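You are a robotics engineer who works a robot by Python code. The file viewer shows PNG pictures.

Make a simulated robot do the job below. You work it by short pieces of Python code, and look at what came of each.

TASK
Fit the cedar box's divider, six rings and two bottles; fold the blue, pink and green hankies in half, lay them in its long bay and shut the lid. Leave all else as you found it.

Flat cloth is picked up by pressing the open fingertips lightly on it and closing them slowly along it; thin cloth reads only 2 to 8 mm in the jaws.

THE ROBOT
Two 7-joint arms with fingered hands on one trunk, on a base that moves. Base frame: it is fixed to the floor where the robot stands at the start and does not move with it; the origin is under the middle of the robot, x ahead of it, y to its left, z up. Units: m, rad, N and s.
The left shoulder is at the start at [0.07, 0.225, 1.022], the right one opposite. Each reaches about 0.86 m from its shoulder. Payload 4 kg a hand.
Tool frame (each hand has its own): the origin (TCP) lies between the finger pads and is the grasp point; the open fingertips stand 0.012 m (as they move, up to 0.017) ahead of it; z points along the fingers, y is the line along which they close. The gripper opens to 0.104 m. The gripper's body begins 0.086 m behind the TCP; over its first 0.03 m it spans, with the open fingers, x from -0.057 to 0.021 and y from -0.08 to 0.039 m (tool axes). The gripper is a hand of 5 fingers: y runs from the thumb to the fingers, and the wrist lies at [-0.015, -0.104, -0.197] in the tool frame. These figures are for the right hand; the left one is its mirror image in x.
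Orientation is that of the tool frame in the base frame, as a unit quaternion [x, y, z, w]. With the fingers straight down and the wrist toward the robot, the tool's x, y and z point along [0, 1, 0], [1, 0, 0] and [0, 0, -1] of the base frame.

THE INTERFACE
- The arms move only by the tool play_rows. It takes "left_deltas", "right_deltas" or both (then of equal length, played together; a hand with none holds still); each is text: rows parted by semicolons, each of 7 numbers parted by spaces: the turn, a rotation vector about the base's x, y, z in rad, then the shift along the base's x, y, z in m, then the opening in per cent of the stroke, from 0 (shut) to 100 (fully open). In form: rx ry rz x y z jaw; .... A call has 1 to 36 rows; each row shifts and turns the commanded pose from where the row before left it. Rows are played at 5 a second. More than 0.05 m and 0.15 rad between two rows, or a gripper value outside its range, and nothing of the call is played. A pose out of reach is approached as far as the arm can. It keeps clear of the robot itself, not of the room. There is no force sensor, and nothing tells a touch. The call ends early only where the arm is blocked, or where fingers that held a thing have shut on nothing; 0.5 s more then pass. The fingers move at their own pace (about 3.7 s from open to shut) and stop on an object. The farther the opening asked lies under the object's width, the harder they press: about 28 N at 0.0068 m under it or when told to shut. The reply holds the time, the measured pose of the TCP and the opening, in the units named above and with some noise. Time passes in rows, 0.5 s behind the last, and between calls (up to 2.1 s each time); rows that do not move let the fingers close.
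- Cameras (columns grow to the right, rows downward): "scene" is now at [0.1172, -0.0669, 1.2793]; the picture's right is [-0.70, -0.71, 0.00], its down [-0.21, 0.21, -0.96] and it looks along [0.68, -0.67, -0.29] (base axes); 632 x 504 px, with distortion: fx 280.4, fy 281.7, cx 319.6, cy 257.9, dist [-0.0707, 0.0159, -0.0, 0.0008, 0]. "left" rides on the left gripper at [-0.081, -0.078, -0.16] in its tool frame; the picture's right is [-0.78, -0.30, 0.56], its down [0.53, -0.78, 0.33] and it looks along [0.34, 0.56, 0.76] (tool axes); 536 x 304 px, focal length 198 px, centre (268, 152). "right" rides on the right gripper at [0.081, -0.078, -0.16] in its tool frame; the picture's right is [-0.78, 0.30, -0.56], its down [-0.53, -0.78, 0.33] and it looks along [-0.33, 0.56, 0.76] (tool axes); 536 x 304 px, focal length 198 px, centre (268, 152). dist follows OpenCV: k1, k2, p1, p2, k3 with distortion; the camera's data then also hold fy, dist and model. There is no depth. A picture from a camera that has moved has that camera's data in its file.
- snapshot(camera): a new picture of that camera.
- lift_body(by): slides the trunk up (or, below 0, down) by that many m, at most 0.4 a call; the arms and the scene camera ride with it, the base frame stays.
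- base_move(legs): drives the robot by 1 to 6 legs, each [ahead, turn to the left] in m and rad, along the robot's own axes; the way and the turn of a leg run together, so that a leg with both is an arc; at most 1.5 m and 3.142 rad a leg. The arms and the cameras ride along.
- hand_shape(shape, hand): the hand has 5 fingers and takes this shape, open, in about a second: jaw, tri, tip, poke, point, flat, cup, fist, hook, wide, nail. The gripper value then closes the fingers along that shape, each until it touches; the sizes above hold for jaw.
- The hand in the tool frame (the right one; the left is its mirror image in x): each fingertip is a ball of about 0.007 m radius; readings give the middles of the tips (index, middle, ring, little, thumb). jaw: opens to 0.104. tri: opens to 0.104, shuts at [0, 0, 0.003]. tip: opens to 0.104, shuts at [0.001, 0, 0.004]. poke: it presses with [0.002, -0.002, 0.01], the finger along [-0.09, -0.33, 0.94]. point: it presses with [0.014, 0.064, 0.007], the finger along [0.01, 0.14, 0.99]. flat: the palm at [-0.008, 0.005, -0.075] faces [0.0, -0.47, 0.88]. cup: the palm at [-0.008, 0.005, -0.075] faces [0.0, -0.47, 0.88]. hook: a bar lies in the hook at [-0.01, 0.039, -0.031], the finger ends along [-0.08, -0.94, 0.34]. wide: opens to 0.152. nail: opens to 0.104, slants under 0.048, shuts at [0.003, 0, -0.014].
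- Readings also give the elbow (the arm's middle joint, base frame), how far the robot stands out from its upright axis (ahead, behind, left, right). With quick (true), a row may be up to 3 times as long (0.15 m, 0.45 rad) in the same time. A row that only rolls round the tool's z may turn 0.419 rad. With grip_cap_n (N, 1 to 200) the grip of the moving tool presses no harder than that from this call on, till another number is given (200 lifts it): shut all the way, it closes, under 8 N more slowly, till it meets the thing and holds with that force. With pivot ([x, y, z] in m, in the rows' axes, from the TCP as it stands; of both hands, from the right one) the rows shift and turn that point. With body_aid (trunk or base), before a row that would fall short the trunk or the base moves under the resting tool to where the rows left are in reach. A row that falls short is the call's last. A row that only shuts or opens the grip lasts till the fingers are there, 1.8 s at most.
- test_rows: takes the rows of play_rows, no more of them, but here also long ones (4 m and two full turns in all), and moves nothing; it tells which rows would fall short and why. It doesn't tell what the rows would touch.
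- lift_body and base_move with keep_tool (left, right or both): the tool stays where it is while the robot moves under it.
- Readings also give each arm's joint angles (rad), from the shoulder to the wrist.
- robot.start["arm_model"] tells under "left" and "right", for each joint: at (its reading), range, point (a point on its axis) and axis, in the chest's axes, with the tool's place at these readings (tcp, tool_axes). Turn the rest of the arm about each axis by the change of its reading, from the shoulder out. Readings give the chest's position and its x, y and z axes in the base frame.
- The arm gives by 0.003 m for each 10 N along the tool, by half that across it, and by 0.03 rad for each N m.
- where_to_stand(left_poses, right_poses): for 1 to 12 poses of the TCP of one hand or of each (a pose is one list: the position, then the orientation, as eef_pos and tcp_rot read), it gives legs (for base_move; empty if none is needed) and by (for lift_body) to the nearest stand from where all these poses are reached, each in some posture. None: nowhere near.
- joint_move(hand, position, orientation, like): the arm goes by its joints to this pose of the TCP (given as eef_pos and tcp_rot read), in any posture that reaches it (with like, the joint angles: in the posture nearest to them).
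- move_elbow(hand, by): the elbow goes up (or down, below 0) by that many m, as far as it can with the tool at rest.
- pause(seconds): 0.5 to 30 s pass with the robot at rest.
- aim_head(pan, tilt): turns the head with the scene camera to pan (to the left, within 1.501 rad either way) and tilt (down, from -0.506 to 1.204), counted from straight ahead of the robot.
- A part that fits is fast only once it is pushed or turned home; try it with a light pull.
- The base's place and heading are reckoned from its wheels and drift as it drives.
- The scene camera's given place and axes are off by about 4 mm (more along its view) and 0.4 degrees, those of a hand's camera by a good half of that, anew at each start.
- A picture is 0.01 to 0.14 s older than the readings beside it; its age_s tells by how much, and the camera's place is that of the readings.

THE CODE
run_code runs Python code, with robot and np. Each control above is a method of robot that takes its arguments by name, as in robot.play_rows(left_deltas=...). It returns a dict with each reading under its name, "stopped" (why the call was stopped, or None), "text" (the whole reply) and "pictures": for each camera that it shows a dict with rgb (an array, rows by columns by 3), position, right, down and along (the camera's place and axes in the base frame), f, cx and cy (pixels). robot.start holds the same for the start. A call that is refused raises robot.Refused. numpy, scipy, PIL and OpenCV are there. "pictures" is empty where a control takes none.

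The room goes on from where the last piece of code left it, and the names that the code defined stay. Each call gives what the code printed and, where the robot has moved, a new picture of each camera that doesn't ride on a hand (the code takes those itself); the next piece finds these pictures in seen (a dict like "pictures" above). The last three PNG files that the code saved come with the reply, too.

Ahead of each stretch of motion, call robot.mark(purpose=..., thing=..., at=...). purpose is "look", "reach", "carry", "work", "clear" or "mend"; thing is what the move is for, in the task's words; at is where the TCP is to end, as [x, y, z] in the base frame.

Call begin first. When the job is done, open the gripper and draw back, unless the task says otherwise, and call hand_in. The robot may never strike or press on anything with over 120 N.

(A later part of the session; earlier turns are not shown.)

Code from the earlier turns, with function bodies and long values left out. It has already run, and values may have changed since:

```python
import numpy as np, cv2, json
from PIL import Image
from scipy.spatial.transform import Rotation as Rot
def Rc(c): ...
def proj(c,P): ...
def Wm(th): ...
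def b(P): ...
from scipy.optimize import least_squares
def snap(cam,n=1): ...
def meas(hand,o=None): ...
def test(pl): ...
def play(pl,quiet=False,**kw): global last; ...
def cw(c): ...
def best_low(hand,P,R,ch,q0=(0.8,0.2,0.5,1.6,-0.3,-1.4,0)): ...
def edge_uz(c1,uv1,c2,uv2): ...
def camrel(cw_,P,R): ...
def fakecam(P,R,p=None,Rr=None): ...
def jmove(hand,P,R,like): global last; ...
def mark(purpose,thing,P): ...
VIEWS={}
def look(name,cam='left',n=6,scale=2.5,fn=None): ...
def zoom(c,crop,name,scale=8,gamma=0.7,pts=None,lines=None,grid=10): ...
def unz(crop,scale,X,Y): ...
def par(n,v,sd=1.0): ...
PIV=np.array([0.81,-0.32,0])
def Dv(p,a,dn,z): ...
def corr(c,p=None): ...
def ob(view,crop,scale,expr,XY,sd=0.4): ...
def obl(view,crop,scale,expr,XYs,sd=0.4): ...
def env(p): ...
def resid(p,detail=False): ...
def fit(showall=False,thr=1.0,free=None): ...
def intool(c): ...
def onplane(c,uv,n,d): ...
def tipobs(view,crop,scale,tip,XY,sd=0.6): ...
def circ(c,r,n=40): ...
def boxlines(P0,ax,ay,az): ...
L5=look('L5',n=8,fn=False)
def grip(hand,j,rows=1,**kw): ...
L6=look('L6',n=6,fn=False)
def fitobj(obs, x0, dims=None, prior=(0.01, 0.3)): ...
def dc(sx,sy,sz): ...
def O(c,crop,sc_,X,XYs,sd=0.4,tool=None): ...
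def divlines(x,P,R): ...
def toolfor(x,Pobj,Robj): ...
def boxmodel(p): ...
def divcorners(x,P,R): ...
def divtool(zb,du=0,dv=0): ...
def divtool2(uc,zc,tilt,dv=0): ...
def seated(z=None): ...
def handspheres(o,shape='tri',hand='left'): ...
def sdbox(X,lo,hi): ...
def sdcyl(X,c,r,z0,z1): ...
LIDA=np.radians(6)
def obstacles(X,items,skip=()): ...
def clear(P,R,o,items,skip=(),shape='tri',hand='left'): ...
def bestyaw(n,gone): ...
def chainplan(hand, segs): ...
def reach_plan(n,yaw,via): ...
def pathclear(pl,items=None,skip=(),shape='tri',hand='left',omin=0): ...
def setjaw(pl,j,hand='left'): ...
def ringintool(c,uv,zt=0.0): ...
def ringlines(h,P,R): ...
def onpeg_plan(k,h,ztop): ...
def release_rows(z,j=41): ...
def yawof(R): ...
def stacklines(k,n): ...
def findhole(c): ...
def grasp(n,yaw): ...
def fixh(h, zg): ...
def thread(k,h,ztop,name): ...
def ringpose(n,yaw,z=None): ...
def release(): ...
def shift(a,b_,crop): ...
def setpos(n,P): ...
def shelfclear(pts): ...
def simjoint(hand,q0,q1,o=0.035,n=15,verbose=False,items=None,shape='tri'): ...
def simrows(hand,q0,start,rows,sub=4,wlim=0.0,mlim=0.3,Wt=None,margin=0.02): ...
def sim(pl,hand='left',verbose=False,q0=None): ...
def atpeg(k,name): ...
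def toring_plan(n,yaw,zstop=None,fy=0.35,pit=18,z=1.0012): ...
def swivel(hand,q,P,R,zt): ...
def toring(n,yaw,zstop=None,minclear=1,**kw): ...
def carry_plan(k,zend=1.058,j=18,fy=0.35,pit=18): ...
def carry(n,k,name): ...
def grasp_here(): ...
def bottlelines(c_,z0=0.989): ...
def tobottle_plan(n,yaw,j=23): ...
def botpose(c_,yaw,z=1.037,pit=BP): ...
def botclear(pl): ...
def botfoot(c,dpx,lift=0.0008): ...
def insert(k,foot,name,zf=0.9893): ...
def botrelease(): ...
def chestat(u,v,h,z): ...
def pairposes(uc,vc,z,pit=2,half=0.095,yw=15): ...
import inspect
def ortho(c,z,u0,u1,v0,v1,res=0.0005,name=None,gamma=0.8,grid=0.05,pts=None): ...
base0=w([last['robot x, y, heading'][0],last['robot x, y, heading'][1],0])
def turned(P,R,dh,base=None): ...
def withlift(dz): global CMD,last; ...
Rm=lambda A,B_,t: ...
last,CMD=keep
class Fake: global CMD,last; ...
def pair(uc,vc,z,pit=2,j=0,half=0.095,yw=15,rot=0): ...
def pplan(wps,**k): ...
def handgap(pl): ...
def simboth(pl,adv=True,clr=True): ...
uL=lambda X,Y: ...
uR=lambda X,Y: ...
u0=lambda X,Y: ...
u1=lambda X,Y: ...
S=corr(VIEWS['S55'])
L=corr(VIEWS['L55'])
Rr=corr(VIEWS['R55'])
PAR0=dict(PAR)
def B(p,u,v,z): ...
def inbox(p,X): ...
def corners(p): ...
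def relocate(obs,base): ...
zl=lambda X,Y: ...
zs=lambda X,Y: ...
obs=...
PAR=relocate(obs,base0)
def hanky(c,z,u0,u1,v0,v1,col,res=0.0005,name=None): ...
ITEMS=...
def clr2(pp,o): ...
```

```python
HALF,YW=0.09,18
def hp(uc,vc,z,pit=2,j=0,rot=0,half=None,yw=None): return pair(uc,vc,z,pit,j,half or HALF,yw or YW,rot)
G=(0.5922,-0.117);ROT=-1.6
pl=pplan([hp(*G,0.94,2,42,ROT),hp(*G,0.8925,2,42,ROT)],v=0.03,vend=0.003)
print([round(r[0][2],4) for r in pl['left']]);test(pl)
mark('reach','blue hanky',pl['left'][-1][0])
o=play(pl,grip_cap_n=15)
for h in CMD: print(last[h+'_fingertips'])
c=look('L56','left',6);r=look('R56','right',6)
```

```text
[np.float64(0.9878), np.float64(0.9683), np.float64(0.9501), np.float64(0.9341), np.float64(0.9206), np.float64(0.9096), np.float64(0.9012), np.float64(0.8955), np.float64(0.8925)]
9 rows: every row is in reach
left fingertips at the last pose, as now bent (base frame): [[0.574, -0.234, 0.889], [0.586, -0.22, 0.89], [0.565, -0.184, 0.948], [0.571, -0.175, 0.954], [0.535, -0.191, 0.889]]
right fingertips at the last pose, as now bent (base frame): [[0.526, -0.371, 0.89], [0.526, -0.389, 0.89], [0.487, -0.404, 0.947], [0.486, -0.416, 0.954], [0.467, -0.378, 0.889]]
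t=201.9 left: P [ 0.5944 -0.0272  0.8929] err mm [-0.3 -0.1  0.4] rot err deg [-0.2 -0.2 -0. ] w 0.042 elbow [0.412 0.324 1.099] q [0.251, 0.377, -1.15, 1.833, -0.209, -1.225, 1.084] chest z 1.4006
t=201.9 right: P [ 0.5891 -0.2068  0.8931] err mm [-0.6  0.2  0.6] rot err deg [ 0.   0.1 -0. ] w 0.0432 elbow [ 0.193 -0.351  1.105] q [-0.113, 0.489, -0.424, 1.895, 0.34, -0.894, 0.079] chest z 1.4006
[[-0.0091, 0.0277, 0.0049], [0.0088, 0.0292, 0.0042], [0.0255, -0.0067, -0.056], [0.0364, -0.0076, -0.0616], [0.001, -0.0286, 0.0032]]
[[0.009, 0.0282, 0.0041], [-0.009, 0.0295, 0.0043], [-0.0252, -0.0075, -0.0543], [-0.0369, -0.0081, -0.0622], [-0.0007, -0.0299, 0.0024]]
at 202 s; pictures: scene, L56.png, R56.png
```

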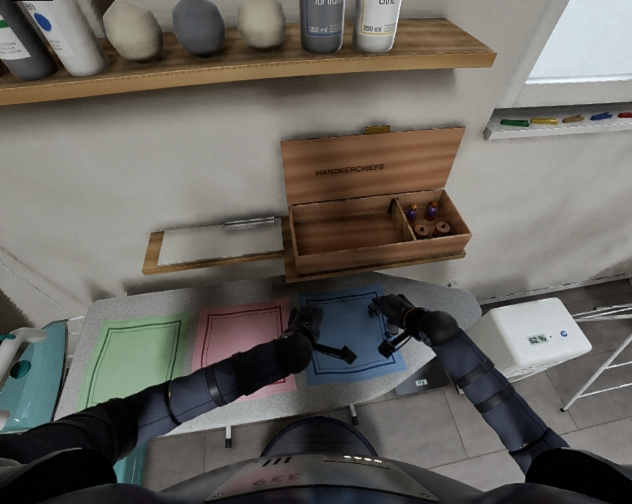

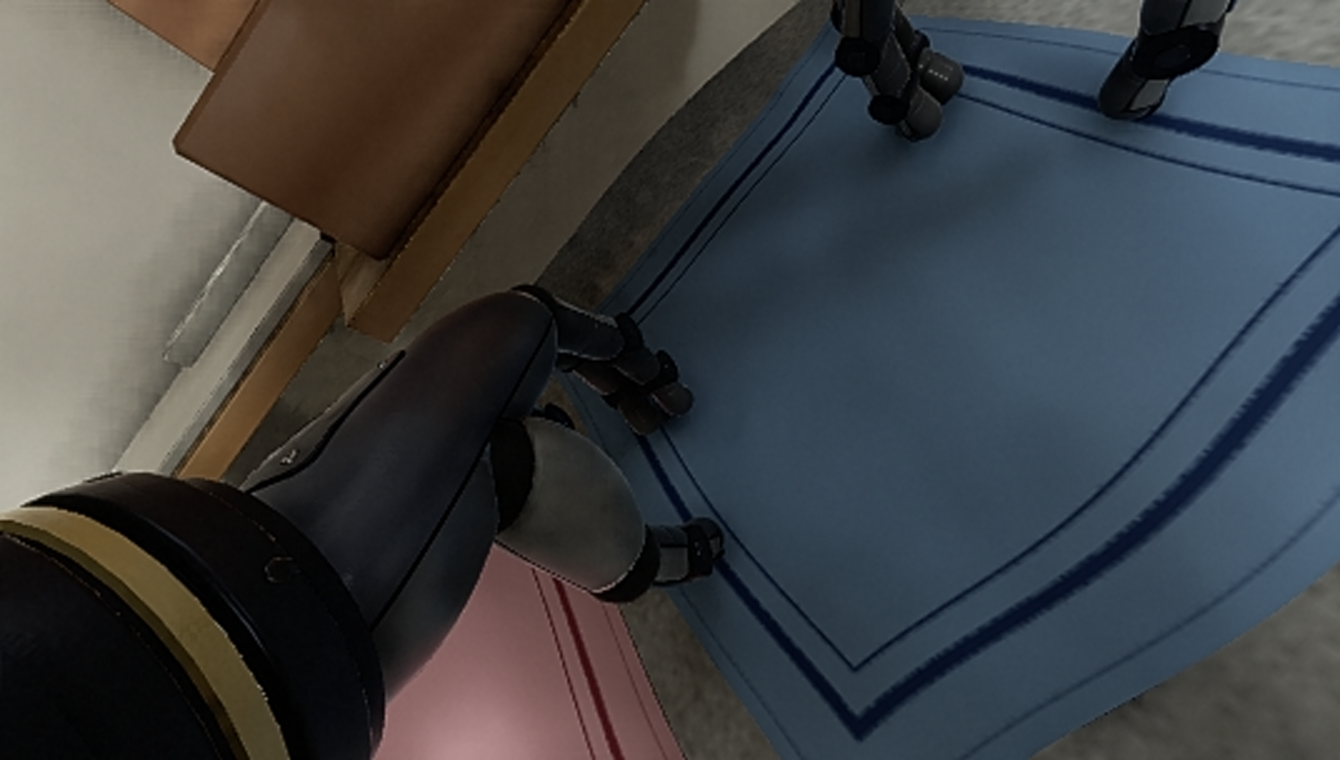

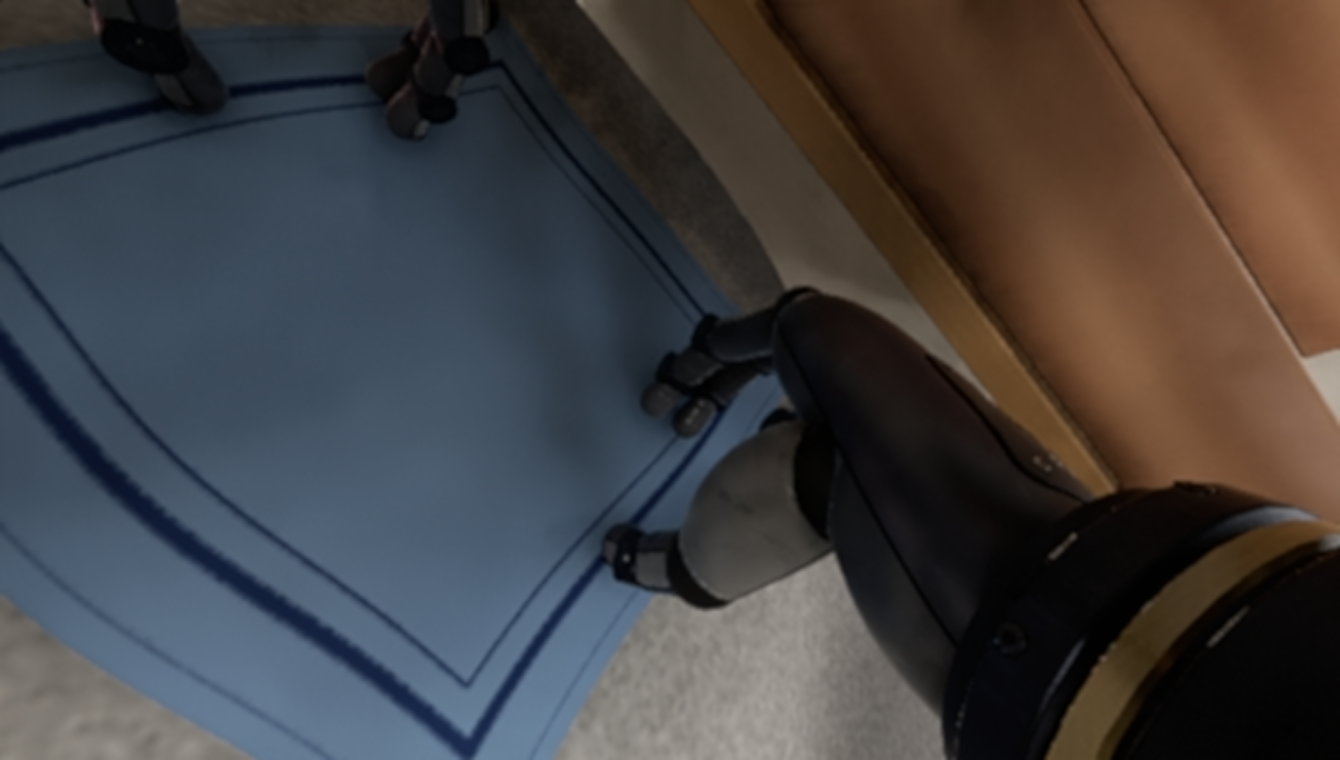

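```python
def avg(n=12):
    os_=[robot.snapshot(camera='left') for i in range(n)]
    out={}
    for h in ('left','right'):
        P=np.mean([meas(h,o)[0] for o in os_],0);R=Rot.from_matrix([meas(h,o)[1] for o in os_]).mean().as_matrix()
        T=np.mean([o[h+'_fingertips'] for o in os_],0)
        print(h,'err mm',np.round((P-CMD[h][0])*1000,2),'rot',np.round(np.degrees(Rot.from_matrix(R@CMD[h][1].T).as_rotvec()),2),'w',np.round(np.mean([o[h+'_width'] for o in os_]),4),'tips z',np.round((T@R.T+P)[[0,1,4],2],4),'tool',np.round(T[[0,1,4]]*1000,1).tolist())
        out[h]=(P,R,T)
    return out
avg();
def zmatch(c1,c2,box,zs,res=0.0005):
    r=[]
    for z in zs:
        a=ortho(c1,z,*box,res,None,1.).astype(np.float32).mean(2);b_=ortho(c2,z,*box,res,None,1.).astype(np.float32).mean(2)
        f=lambda x:cv2.GaussianBlur(np.log(x+5),(0,0),2)-cv2.GaussianBlur(np.log(x+5),(0,0),10)
        a=f(a);b_=f(b_);r.append((a*b_).sum()/np.sqrt((a*a).sum()*(b_*b_).sum()))
    r=np.array(r);return round(zs[r.argmax()],4),round(r.max(),3)
zs=np.arange(0.87,0.895,0.0005)
L5,L6,R5,R6=[corr(VIEWS[k]) for k in ('L55','L56','R55','R56')]
print('L near-left',zmatch(L5,L6,(0.488,0.55,-0.08,-0.005),zs))
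print('L near-mid',zmatch(L5,L6,(0.478,0.52,-0.16,-0.08),zs))
print('L right',zmatch(L5,L6,(0.5,0.55,-0.225,-0.18),zs))
print('L far',zmatch(L5,L6,(0.66,0.705,-0.16,-0.07),zs))
print('R near-right',zmatch(R5,R6,(0.488,0.55,-0.225,-0.15),zs))
print('R far',zmatch(R5,R6,(0.66,0.705,-0.16,-0.07),zs))
print('L-R near',zmatch(L6,R6,(0.478,0.52,-0.16,-0.08),zs))
```

```text
Traceback (most recent call last):
  File "code108", line 10, in <module>
    avg();
    ~~~^^
  File "code108", line 5, in avg
    P=np.mean([meas(h,o)[0] for o in os_],0);R=Rot.from_matrix([meas(h,o)[1] for o in os_]).mean().as_matrix()
               ~~~~^^^^^
  File "code12", line 6, in meas
    return w(o[hand+'_eef_pos']),W.T@quatR(o[hand+'_tcp_rot'])
             ~^^^^^^^^^^^^^^^^^
KeyError: 'left_eef_pos'
at 202 s; pictures: none, as the robot has not moved
```

```python
CAMT={}
def campose(h,n=16):
    c=cw(snap(h,n));return c['position'],Rot.from_matrix(Rc(c).T).as_matrix()
for h,k in (('left','L55'),('right','R55')):
    c=VIEWS[k];P,R=c['tool'];print(h,R.T@(c['position']-P))
# camera-in-tool, from many earlier views for the left; mirrored for the right
X=[(VIEWS[k]['tool'][1].T@(VIEWS[k]['position']-VIEWS[k]['tool'][0]),VIEWS[k]['tool'][1].T@Rc(VIEWS[k]).T) for k in VIEWS if k[0]=='L' and 'tool' in VIEWS[k]]
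pL=np.mean([x[0] for x in X],0);RL_=Rot.from_matrix([x[1] for x in X]).mean().as_matrix();print(pL,np.std([x[0] for x in X],0),len(X))
Mx=np.diag([-1,1,1]);CAMT={'left':(pL,RL_),'right':(Mx@pL,Mx@RL_@Mx)}
def avg(n=16,hands=('left','right')):
    out={}
    for h in hands:
        p,Rcam=campose(h,n);R=Rcam@CAMT[h][1].T;P=p-R@CAMT[h][0]
        print(h,'P',np.round(P,4),'err mm',np.round((P-CMD[h][0])*1000,2),'rot',np.round(np.degrees(Rot.from_matrix(R@CMD[h][1].T).as_rotvec()),2));out[h]=(P,R)
    return out
avg();
def zmatch(c1,c2,box,zs,res=0.0005):
    r=[]
    for z in zs:
        a=ortho(c1,z,*box,res,None,1.).astype(np.float32).mean(2);b_=ortho(c2,z,*box,res,None,1.).astype(np.float32).mean(2)
        f=lambda x:cv2.GaussianBlur(np.log(x+5),(0,0),2)-cv2.GaussianBlur(np.log(x+5),(0,0),10)
        a=f(a);b_=f(b_);r.append((a*b_).sum()/np.sqrt((a*a).sum()*(b_*b_).sum()))
    r=np.array(r);return round(zs[r.argmax()],4),round(r.max(),3)
zs=np.arange(0.87,0.895,0.0005)
L5,L6,R5,R6=[corr(VIEWS[k]) for k in ('L55','L56','R55','R56')]
print('L near-left',zmatch(L5,L6,(0.488,0.55,-0.08,-0.005),zs))
print('L near-mid',zmatch(L5,L6,(0.478,0.52,-0.16,-0.08),zs))
print('L right',zmatch(L5,L6,(0.5,0.55,-0.225,-0.18),zs))
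print('L far',zmatch(L5,L6,(0.66,0.705,-0.16,-0.07),zs))
print('R near-right',zmatch(R5,R6,(0.488,0.55,-0.225,-0.15),zs))
print('R far',zmatch(R5,R6,(0.66,0.705,-0.16,-0.07),zs))
print('L-R near',zmatch(L6,R6,(0.478,0.52,-0.16,-0.08),zs))
```

```text
left [-0.0814 -0.0775 -0.1587]
right [ 0.0802 -0.0776 -0.1604]
[-0.0812 -0.0775 -0.1587] [0.0005 0.0005 0.0001] 55
left P [ 0.5944 -0.0277  0.893 ] err mm [-0.29 -0.67  0.53] rot [-0.19 -0.2  -0.08]
right P [ 0.5889 -0.2081  0.8947] err mm [-0.76 -1.11  2.23] rot [-0.08  0.09 -0.12]
L near-left (np.float64(0.877), np.float32(0.848))
L near-mid (np.float64(0.874), np.float32(0.976))
L right (np.float64(0.8805), np.float32(0.415))
L far (np.float64(0.88), np.float32(0.99))
R near-right (np.float64(0.8795), np.float32(0.69))
R far (np.float64(0.8785), np.float32(0.989))
L-R near (np.float64(0.8745), np.float32(0.748))
at 202 s; pictures: none, as the robot has not moved
```

```python
def ftips():
    for h in ('left','right'):
        P,R=meas(h);T=np.array(last[h+'_fingertips'])[[0,1,4]];print(h,'tips z',np.round((T@R.T+P)[:,2],4),'tool mm',np.round(T*1000,1).tolist())
def rowsof(pps): return {h:[p[h] for p in pps] for h in ('left','right')}
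mark('work','blue hanky',hp(*G,0.889,2,42,ROT)['left'][0])
o=play(rowsof([hp(*G,z,2,42,ROT) for z in (0.8905,0.889)]));ftips()
c=look('L57','left',6,fn=False);r=look('R57','right',6,fn=False)
L7,R7=corr(c),corr(r)
zoom(L7,(320,0,500,80),'z1.png',7,0.6);zoom(R7,(20,0,200,80),'z2.png',7,0.6);
```

```text
t=202.8 left: P [ 0.5945 -0.027   0.8925] err mm [-0.2  0.   3.5] rot err deg [-0.2 -0.  -0. ] w 0.0428 elbow [0.412 0.323 1.099] q [0.253, 0.375, -1.148, 1.829, -0.204, -1.222, 1.082] chest z 1.4007
t=202.8 right: P [ 0.5892 -0.2063  0.8926] err mm [-0.5  0.6  3.6] rot err deg [-0.   0.2 -0. ] w 0.0438 elbow [ 0.194 -0.35   1.105] q [-0.112, 0.487, -0.426, 1.89, 0.34, -0.894, 0.077] chest z 1.4007
left tips z [0.8886 0.8894 0.8884] tool mm [[-9.1, 27.7, 4.9], [8.8, 29.2, 4.2], [0.3, -30.1, 3.0]]
right tips z [0.8894 0.8892 0.8893] tool mm [[9.0, 28.2, 4.1], [-9.0, 29.5, 4.3], [-0.7, -29.9, 2.4]]
at 203 s; pictures: scene, z1.png, z2.png
```

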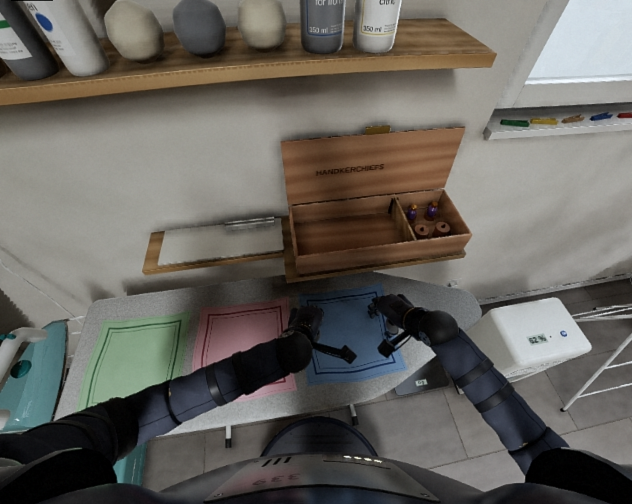

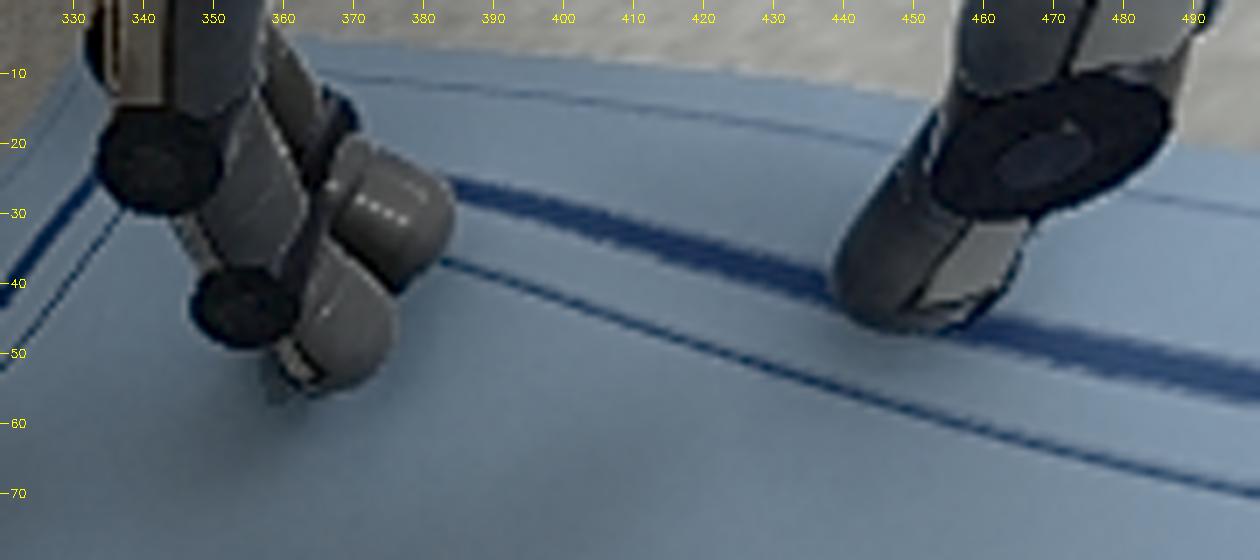

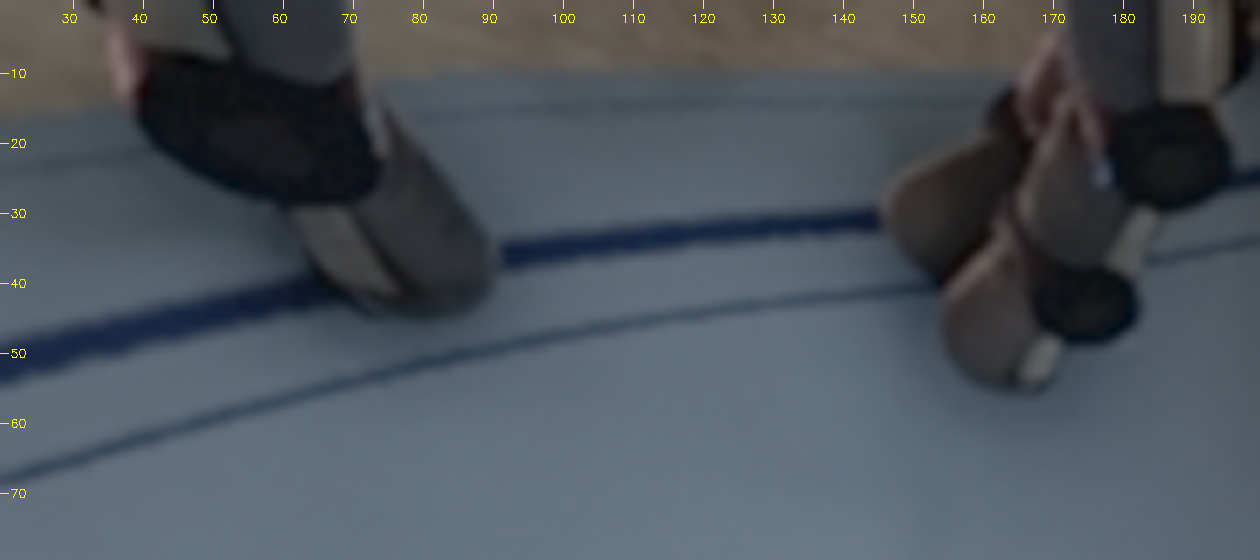

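```python
ZT=0.8927
js=np.linspace(42,0,13)[1:]
pl=rowsof([hp(*G,ZT-0.0018,2,j,ROT) for j in js]+[hp(*G,ZT-0.0018,2,0,ROT)]*2)
mark('work','blue hanky',pl['left'][-1][0])
o=play(pl,grip_cap_n=15);ftips()
c=look('L58','left',6);r=look('R58','right',6)
```

```text
STOPPED stopped in row 2 (right hand): the held thing left the tool; the commanded pose is now the measured one
time_s: 204.4
left_eef_pos: [0.5583, -0.2109, 0.8933]
left_tcp_rot: [0.897, 0.441, 0.007, 0.018]
left_width: 0.0374
left_shape: tri
left_fingertips: [[-0.0093, 0.0258, 0.0044], [0.0088, 0.0249, 0.0036], [0.0239, -0.0075, -0.055], [0.0364, -0.0076, -0.0616], [-0.0005, -0.0281, 0.0038]]
left_joint angles: [0.253, 0.375, -1.147, 1.831, -0.206, -1.225, 1.082]
left_elbow: [0.492, 0.18, 1.099]
right_eef_pos: [0.4977, -0.378, 0.8928]
right_tcp_rot: [0.717, 0.696, 0.012, 0.011]
right_width: 0.0358
right_shape: tri
right_fingertips: [[0.0091, 0.0253, 0.004], [-0.0092, 0.0253, 0.0043], [-0.0244, -0.0075
t=204.4 left: P [ 0.5961 -0.0281  0.8933] err mm [0. 0. 0.] rot err deg [0. 0. 0.] w 0.0374 elbow [0.412 0.323 1.099] q [0.253, 0.375, -1.147, 1.831, -0.206, -1.225, 1.082] chest z 1.4005
t=204.4 right: P [ 0.5901 -0.2057  0.8928] err mm [0. 0. 0.] rot err deg [0. 0. 0.] w 0.0358 elbow [ 0.194 -0.35   1.105] q [-0.112, 0.485, -0.426, 1.894, 0.337, -0.894, 0.079] chest z 1.4005
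left tips z [0.8899 0.8906 0.8884] tool mm [[-9.3, 25.8, 4.4], [8.8, 24.9, 3.6], [-0.5, -28.1, 3.8]]
right tips z [0.8896 0.8893 0.8886] tool mm [[9.1, 25.3, 4.0], [-9.2, 25.3, 4.3], [1.0, -26.5, 3.3]]
at 204 s; pictures: scene, L58.png, R58.png
```

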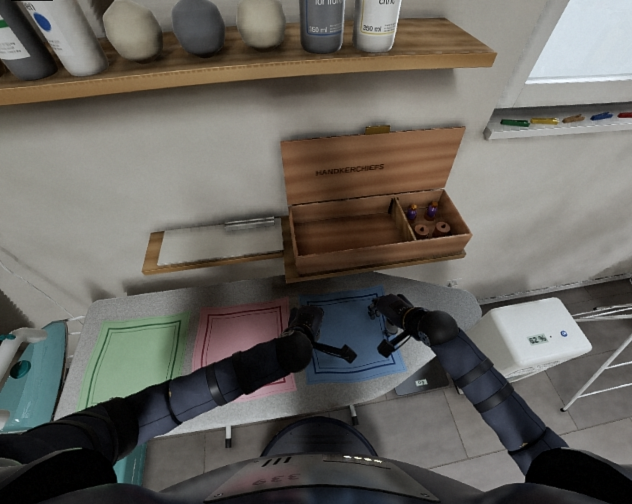

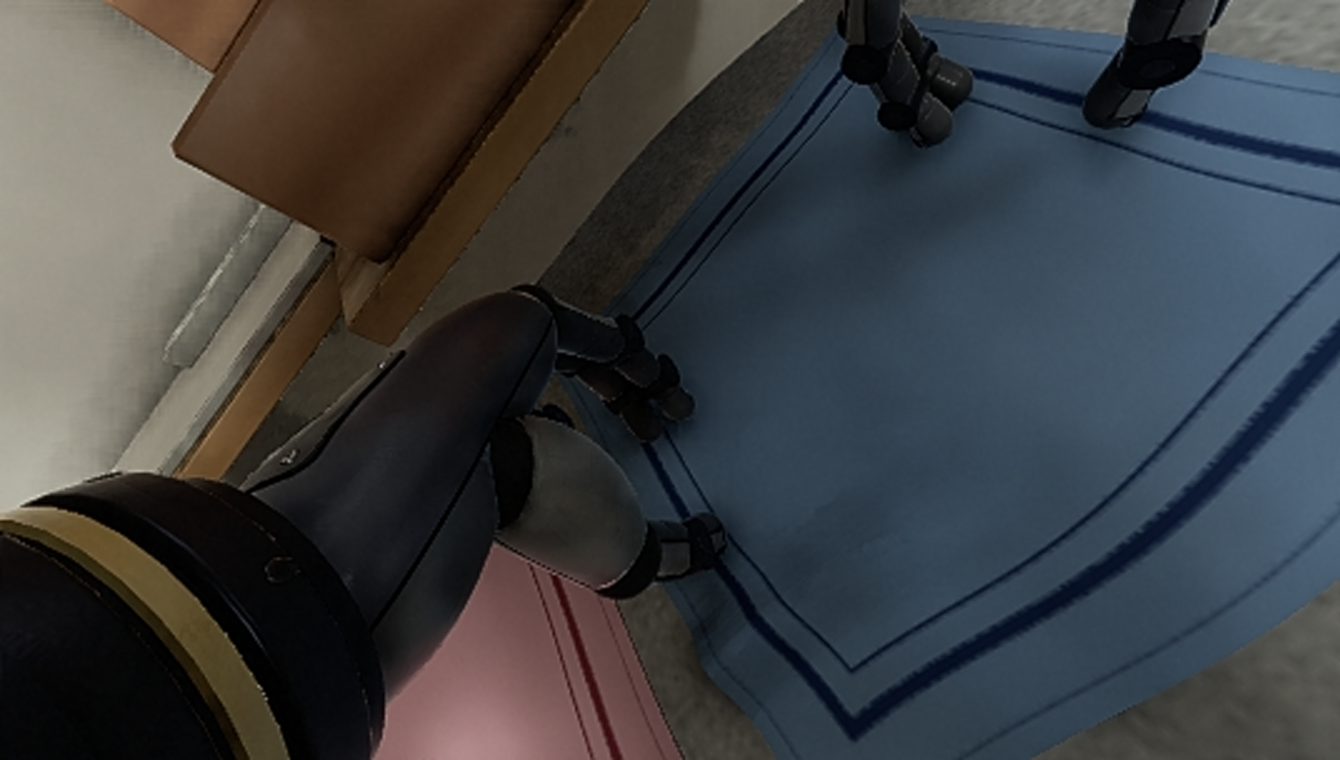

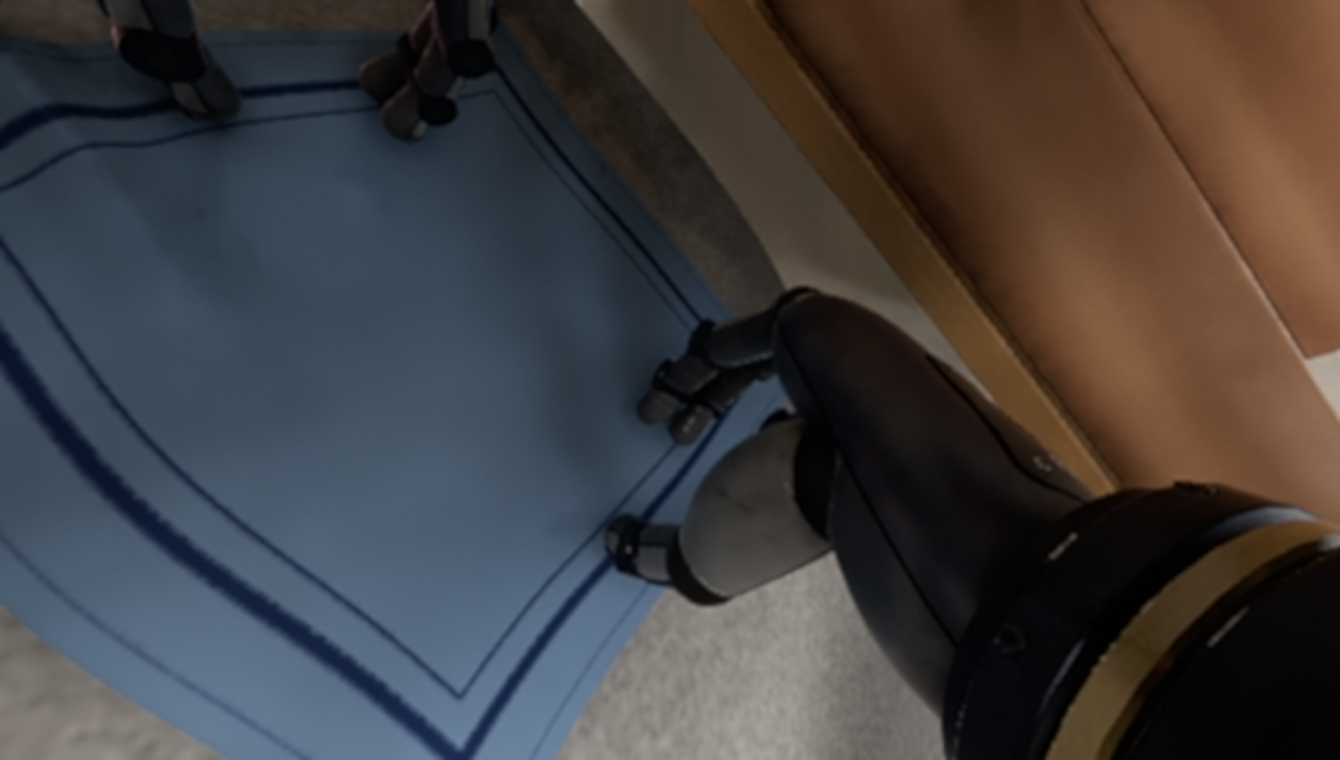

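```python
print(last['text'][-900:])
for h in CMD: CMD[h][2]=35
L8,R8=corr(VIEWS['L58']),corr(VIEWS['R58'])
def multi(cs,z,box,res,name,gamma=0.6,cols=None,pts=None):
    ims=[]
    for i,c_ in enumerate(cs):
        ortho(c_,z,*box,res,'/tmp/_o.png',gamma,0.02 if res<0.0006 else 0.05,pts);ims.append(np.array(Image.open('/tmp/_o.png')))
    cols=cols or len(ims)
    Image.fromarray(np.vstack([np.hstack(ims[i:i+cols]) for i in range(0,len(ims),cols)])).save(name)
multi([L7,L8,R7,R8],0.881,(0.46,0.73,-0.26,0.02),0.0004,'oo.png',cols=2)
```

```text
right_eef_pos: [0.4977, -0.378, 0.8928]
right_tcp_rot: [0.717, 0.696, 0.012, 0.011]
right_width: 0.0358
right_shape: tri
right_fingertips: [[0.0091, 0.0253, 0.004], [-0.0092, 0.0253, 0.0043], [-0.0244, -0.0075, -0.0557], [-0.036, -0.0083, -0.0624], [0.001, -0.0265, 0.0033]]
right_joint angles: [-0.112, 0.485, -0.426, 1.894, 0.337, -0.894, 0.079]
right_elbow: [0.076, -0.393, 1.105]
left joints allow a turn about the tool's z of: [4.363, -1.222]
right joints allow a turn about the tool's z of: [0.873, -3.84]
trunk travel left (down, up): [-0.896, 0.044]
robot x, y, heading: [0.1984, -0.0343, -0.485]
stands out: [0.48, 0.27, 0.4, 0.45]
chest position: [0.2003, -0.0381, 1.4005]
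chest axes: [[0.8851, -0.4654, 0.0], [0.4654, 0.8851, 0.0001], [0.0, -0.0001, 1.0]]
head pan, tilt: [0.0, 0.949]
stopped in row 2 (right hand): the held thing left the tool; the commanded pose is now the measured one
at 204 s; pictures: _o.png, oo.png
```

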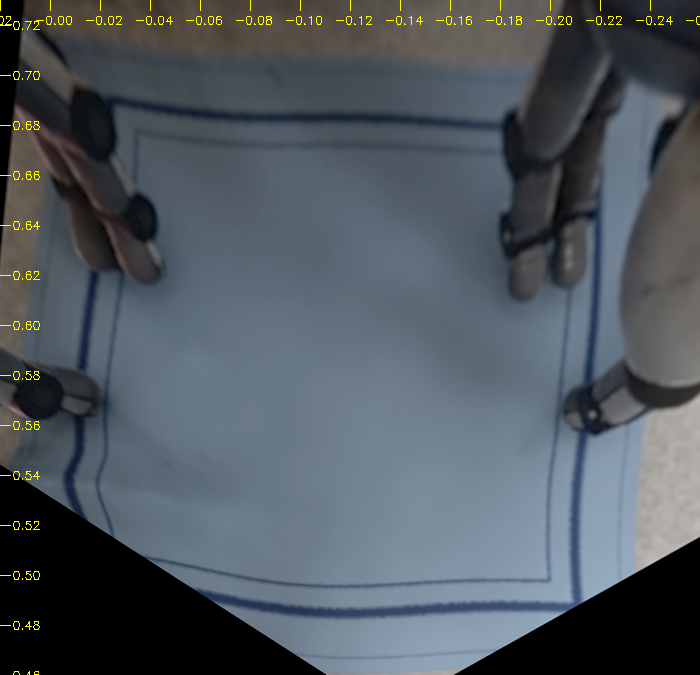

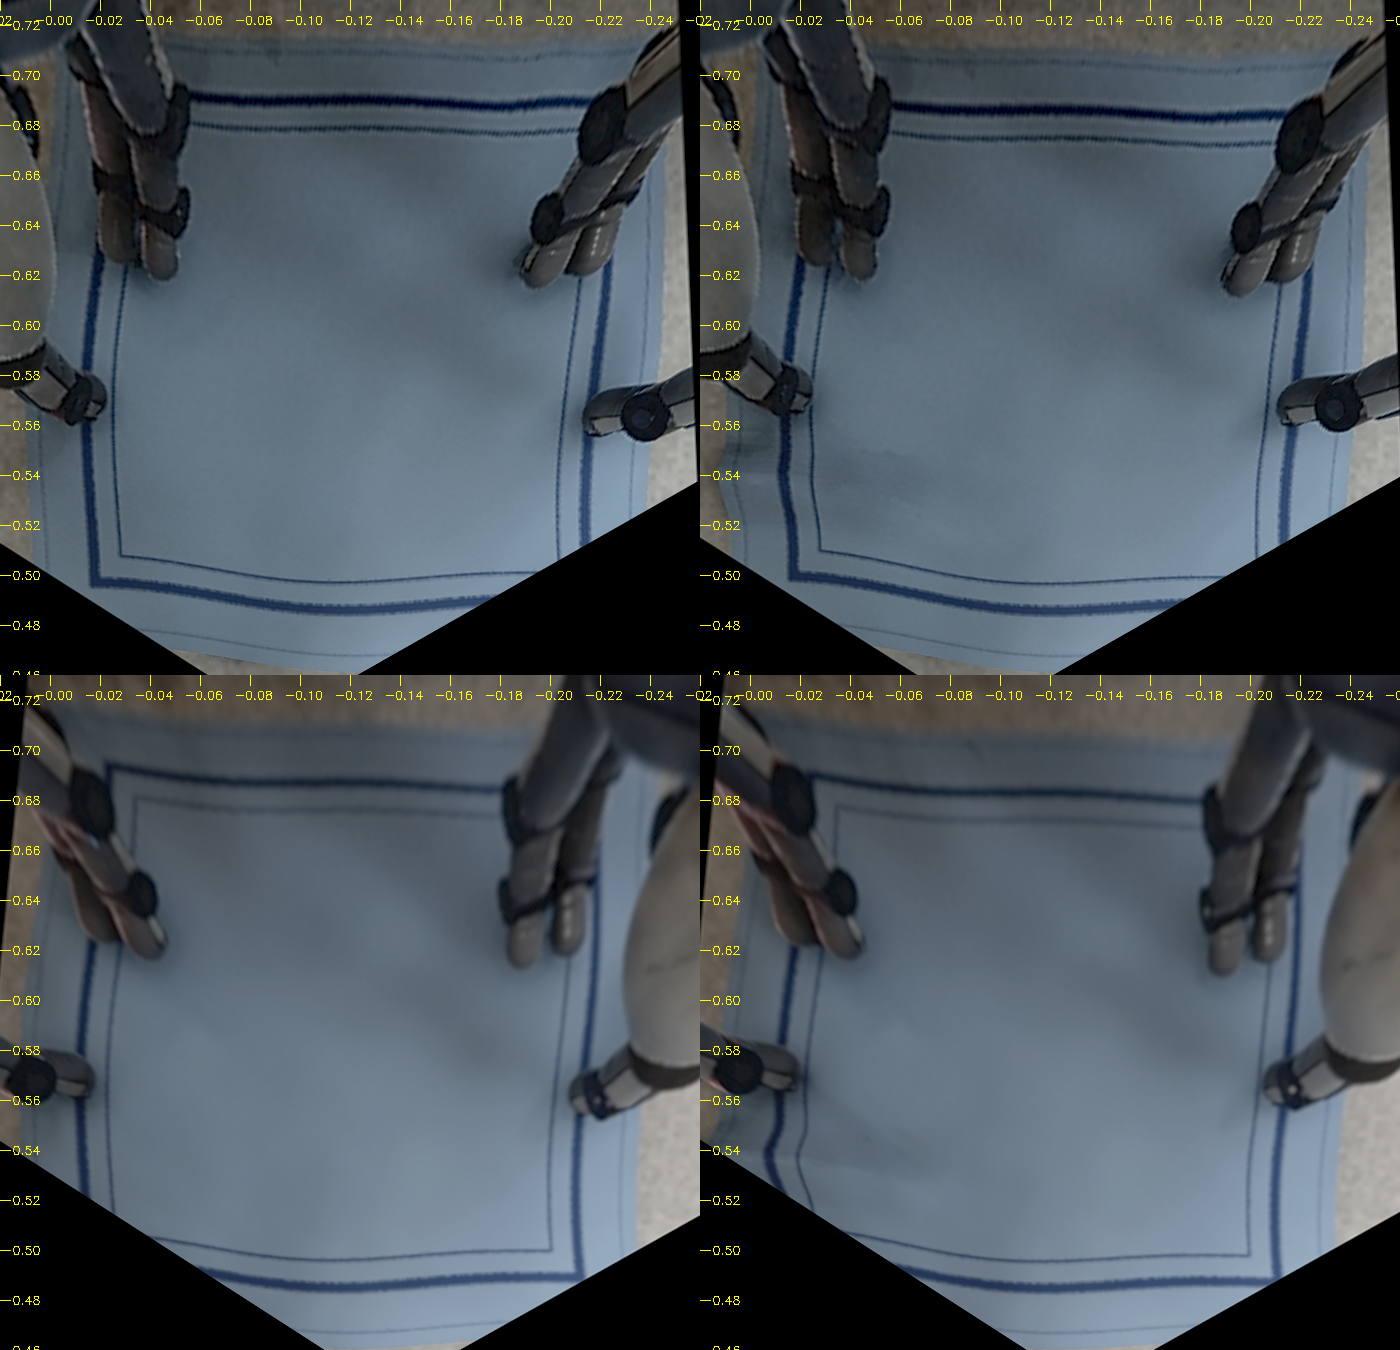

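```python
def multi(cs,z,box,res,name,gamma=0.6,cols=None,pts=None):
    ims=[]
    for i,c_ in enumerate(cs):
        ortho(c_,z,*box,res,'/tmp/_o.bmp',gamma,0.02 if res<0.0006 else 0.05,pts);ims.append(np.array(Image.open('/tmp/_o.bmp')))
    cols=cols or len(ims)
    Image.fromarray(np.vstack([np.hstack(ims[i:i+cols]) for i in range(0,len(ims),cols)])).save(name)
pl=rowsof([hp(*G,ZT-0.003,2,j,ROT) for j in (35,31.5,28,24.5,21)])
mark('work','blue hanky',pl['left'][-1][0])
o=play(pl);ftips()
c=look('L59','left',6);r=look('R59','right',6)
multi([corr(c),corr(r)],0.881,(0.46,0.73,-0.26,0.02),0.0004,'oo.png')
```

```text
t=207.0 left: P [ 0.5946 -0.027   0.8912] err mm [-0.1  0.1  1.5] rot err deg [-0.3 -0.4 -0. ] w 0.0188 elbow [0.411 0.324 1.099] q [0.248, 0.377, -1.148, 1.827, -0.215, -1.215, 1.086] chest z 1.4006
t=207.0 right: P [ 0.5894 -0.2069  0.8904] err mm [-0.3  0.1  0.7] rot err deg [ 0.1 -0.1 -0. ] w 0.0208 elbow [ 0.193 -0.351  1.105] q [-0.115, 0.489, -0.426, 1.885, 0.34, -0.88, 0.075] chest z 1.4006
left tips z [0.8873 0.8879 0.8885] tool mm [[-8.1, 17.9, 4.7], [8.8, 18.2, 4.1], [-0.8, -12.3, 2.2]]
right tips z [0.8878 0.888  0.8891] tool mm [[9.0, 17.2, 3.2], [-8.4, 17.3, 3.0], [0.0, -10.9, 0.9]]
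at 208 s; pictures: scene, L59.png, R59.png, oo.png
```

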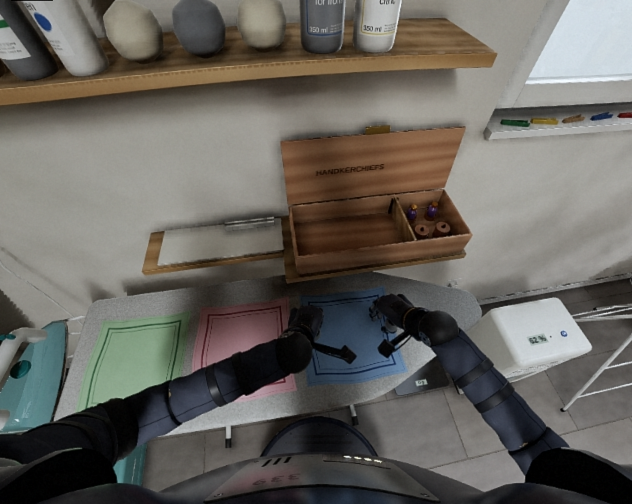

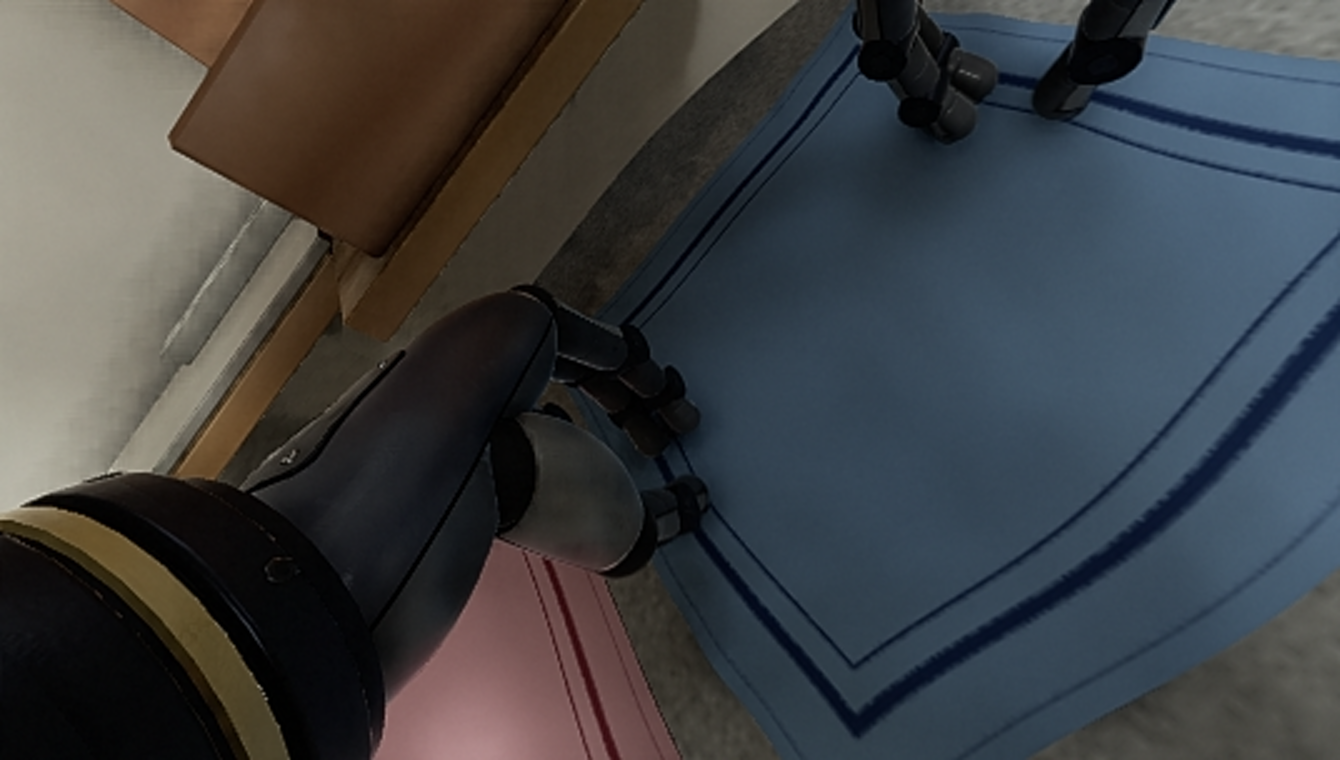

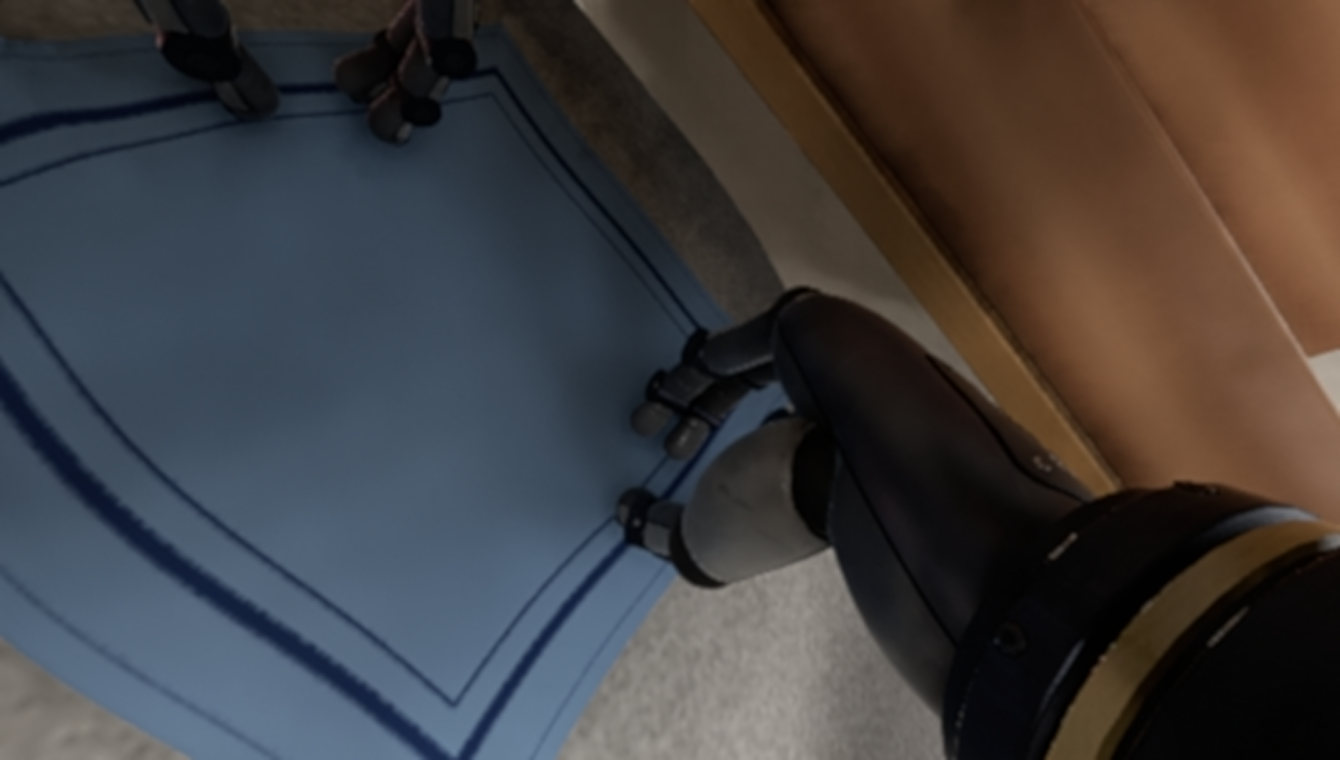

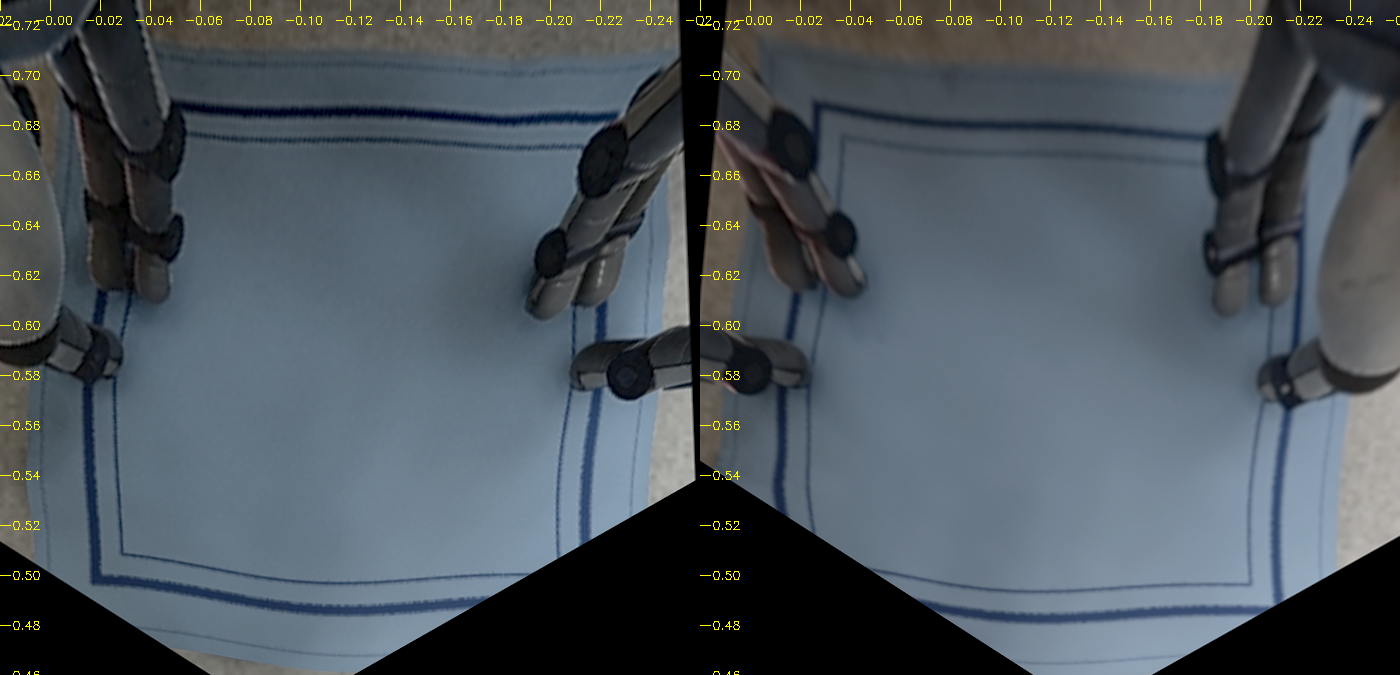

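```python
zoom(R8,(0,0,120,90),'z1.png',10,0.6);zoom(L8,(250,200,370,304),'z2.png',9,0.5);
im=ortho(corr(VIEWS['L56']),0.881,0.46,0.52,-0.2,0.02,0.0002,None,0.7)
Image.fromarray(cv2.resize(im,(1100,900),interpolation=cv2.INTER_CUBIC)).save('z3.png')
```

```text
at 208 s; pictures: z1.png, z2.png, z3.png
```

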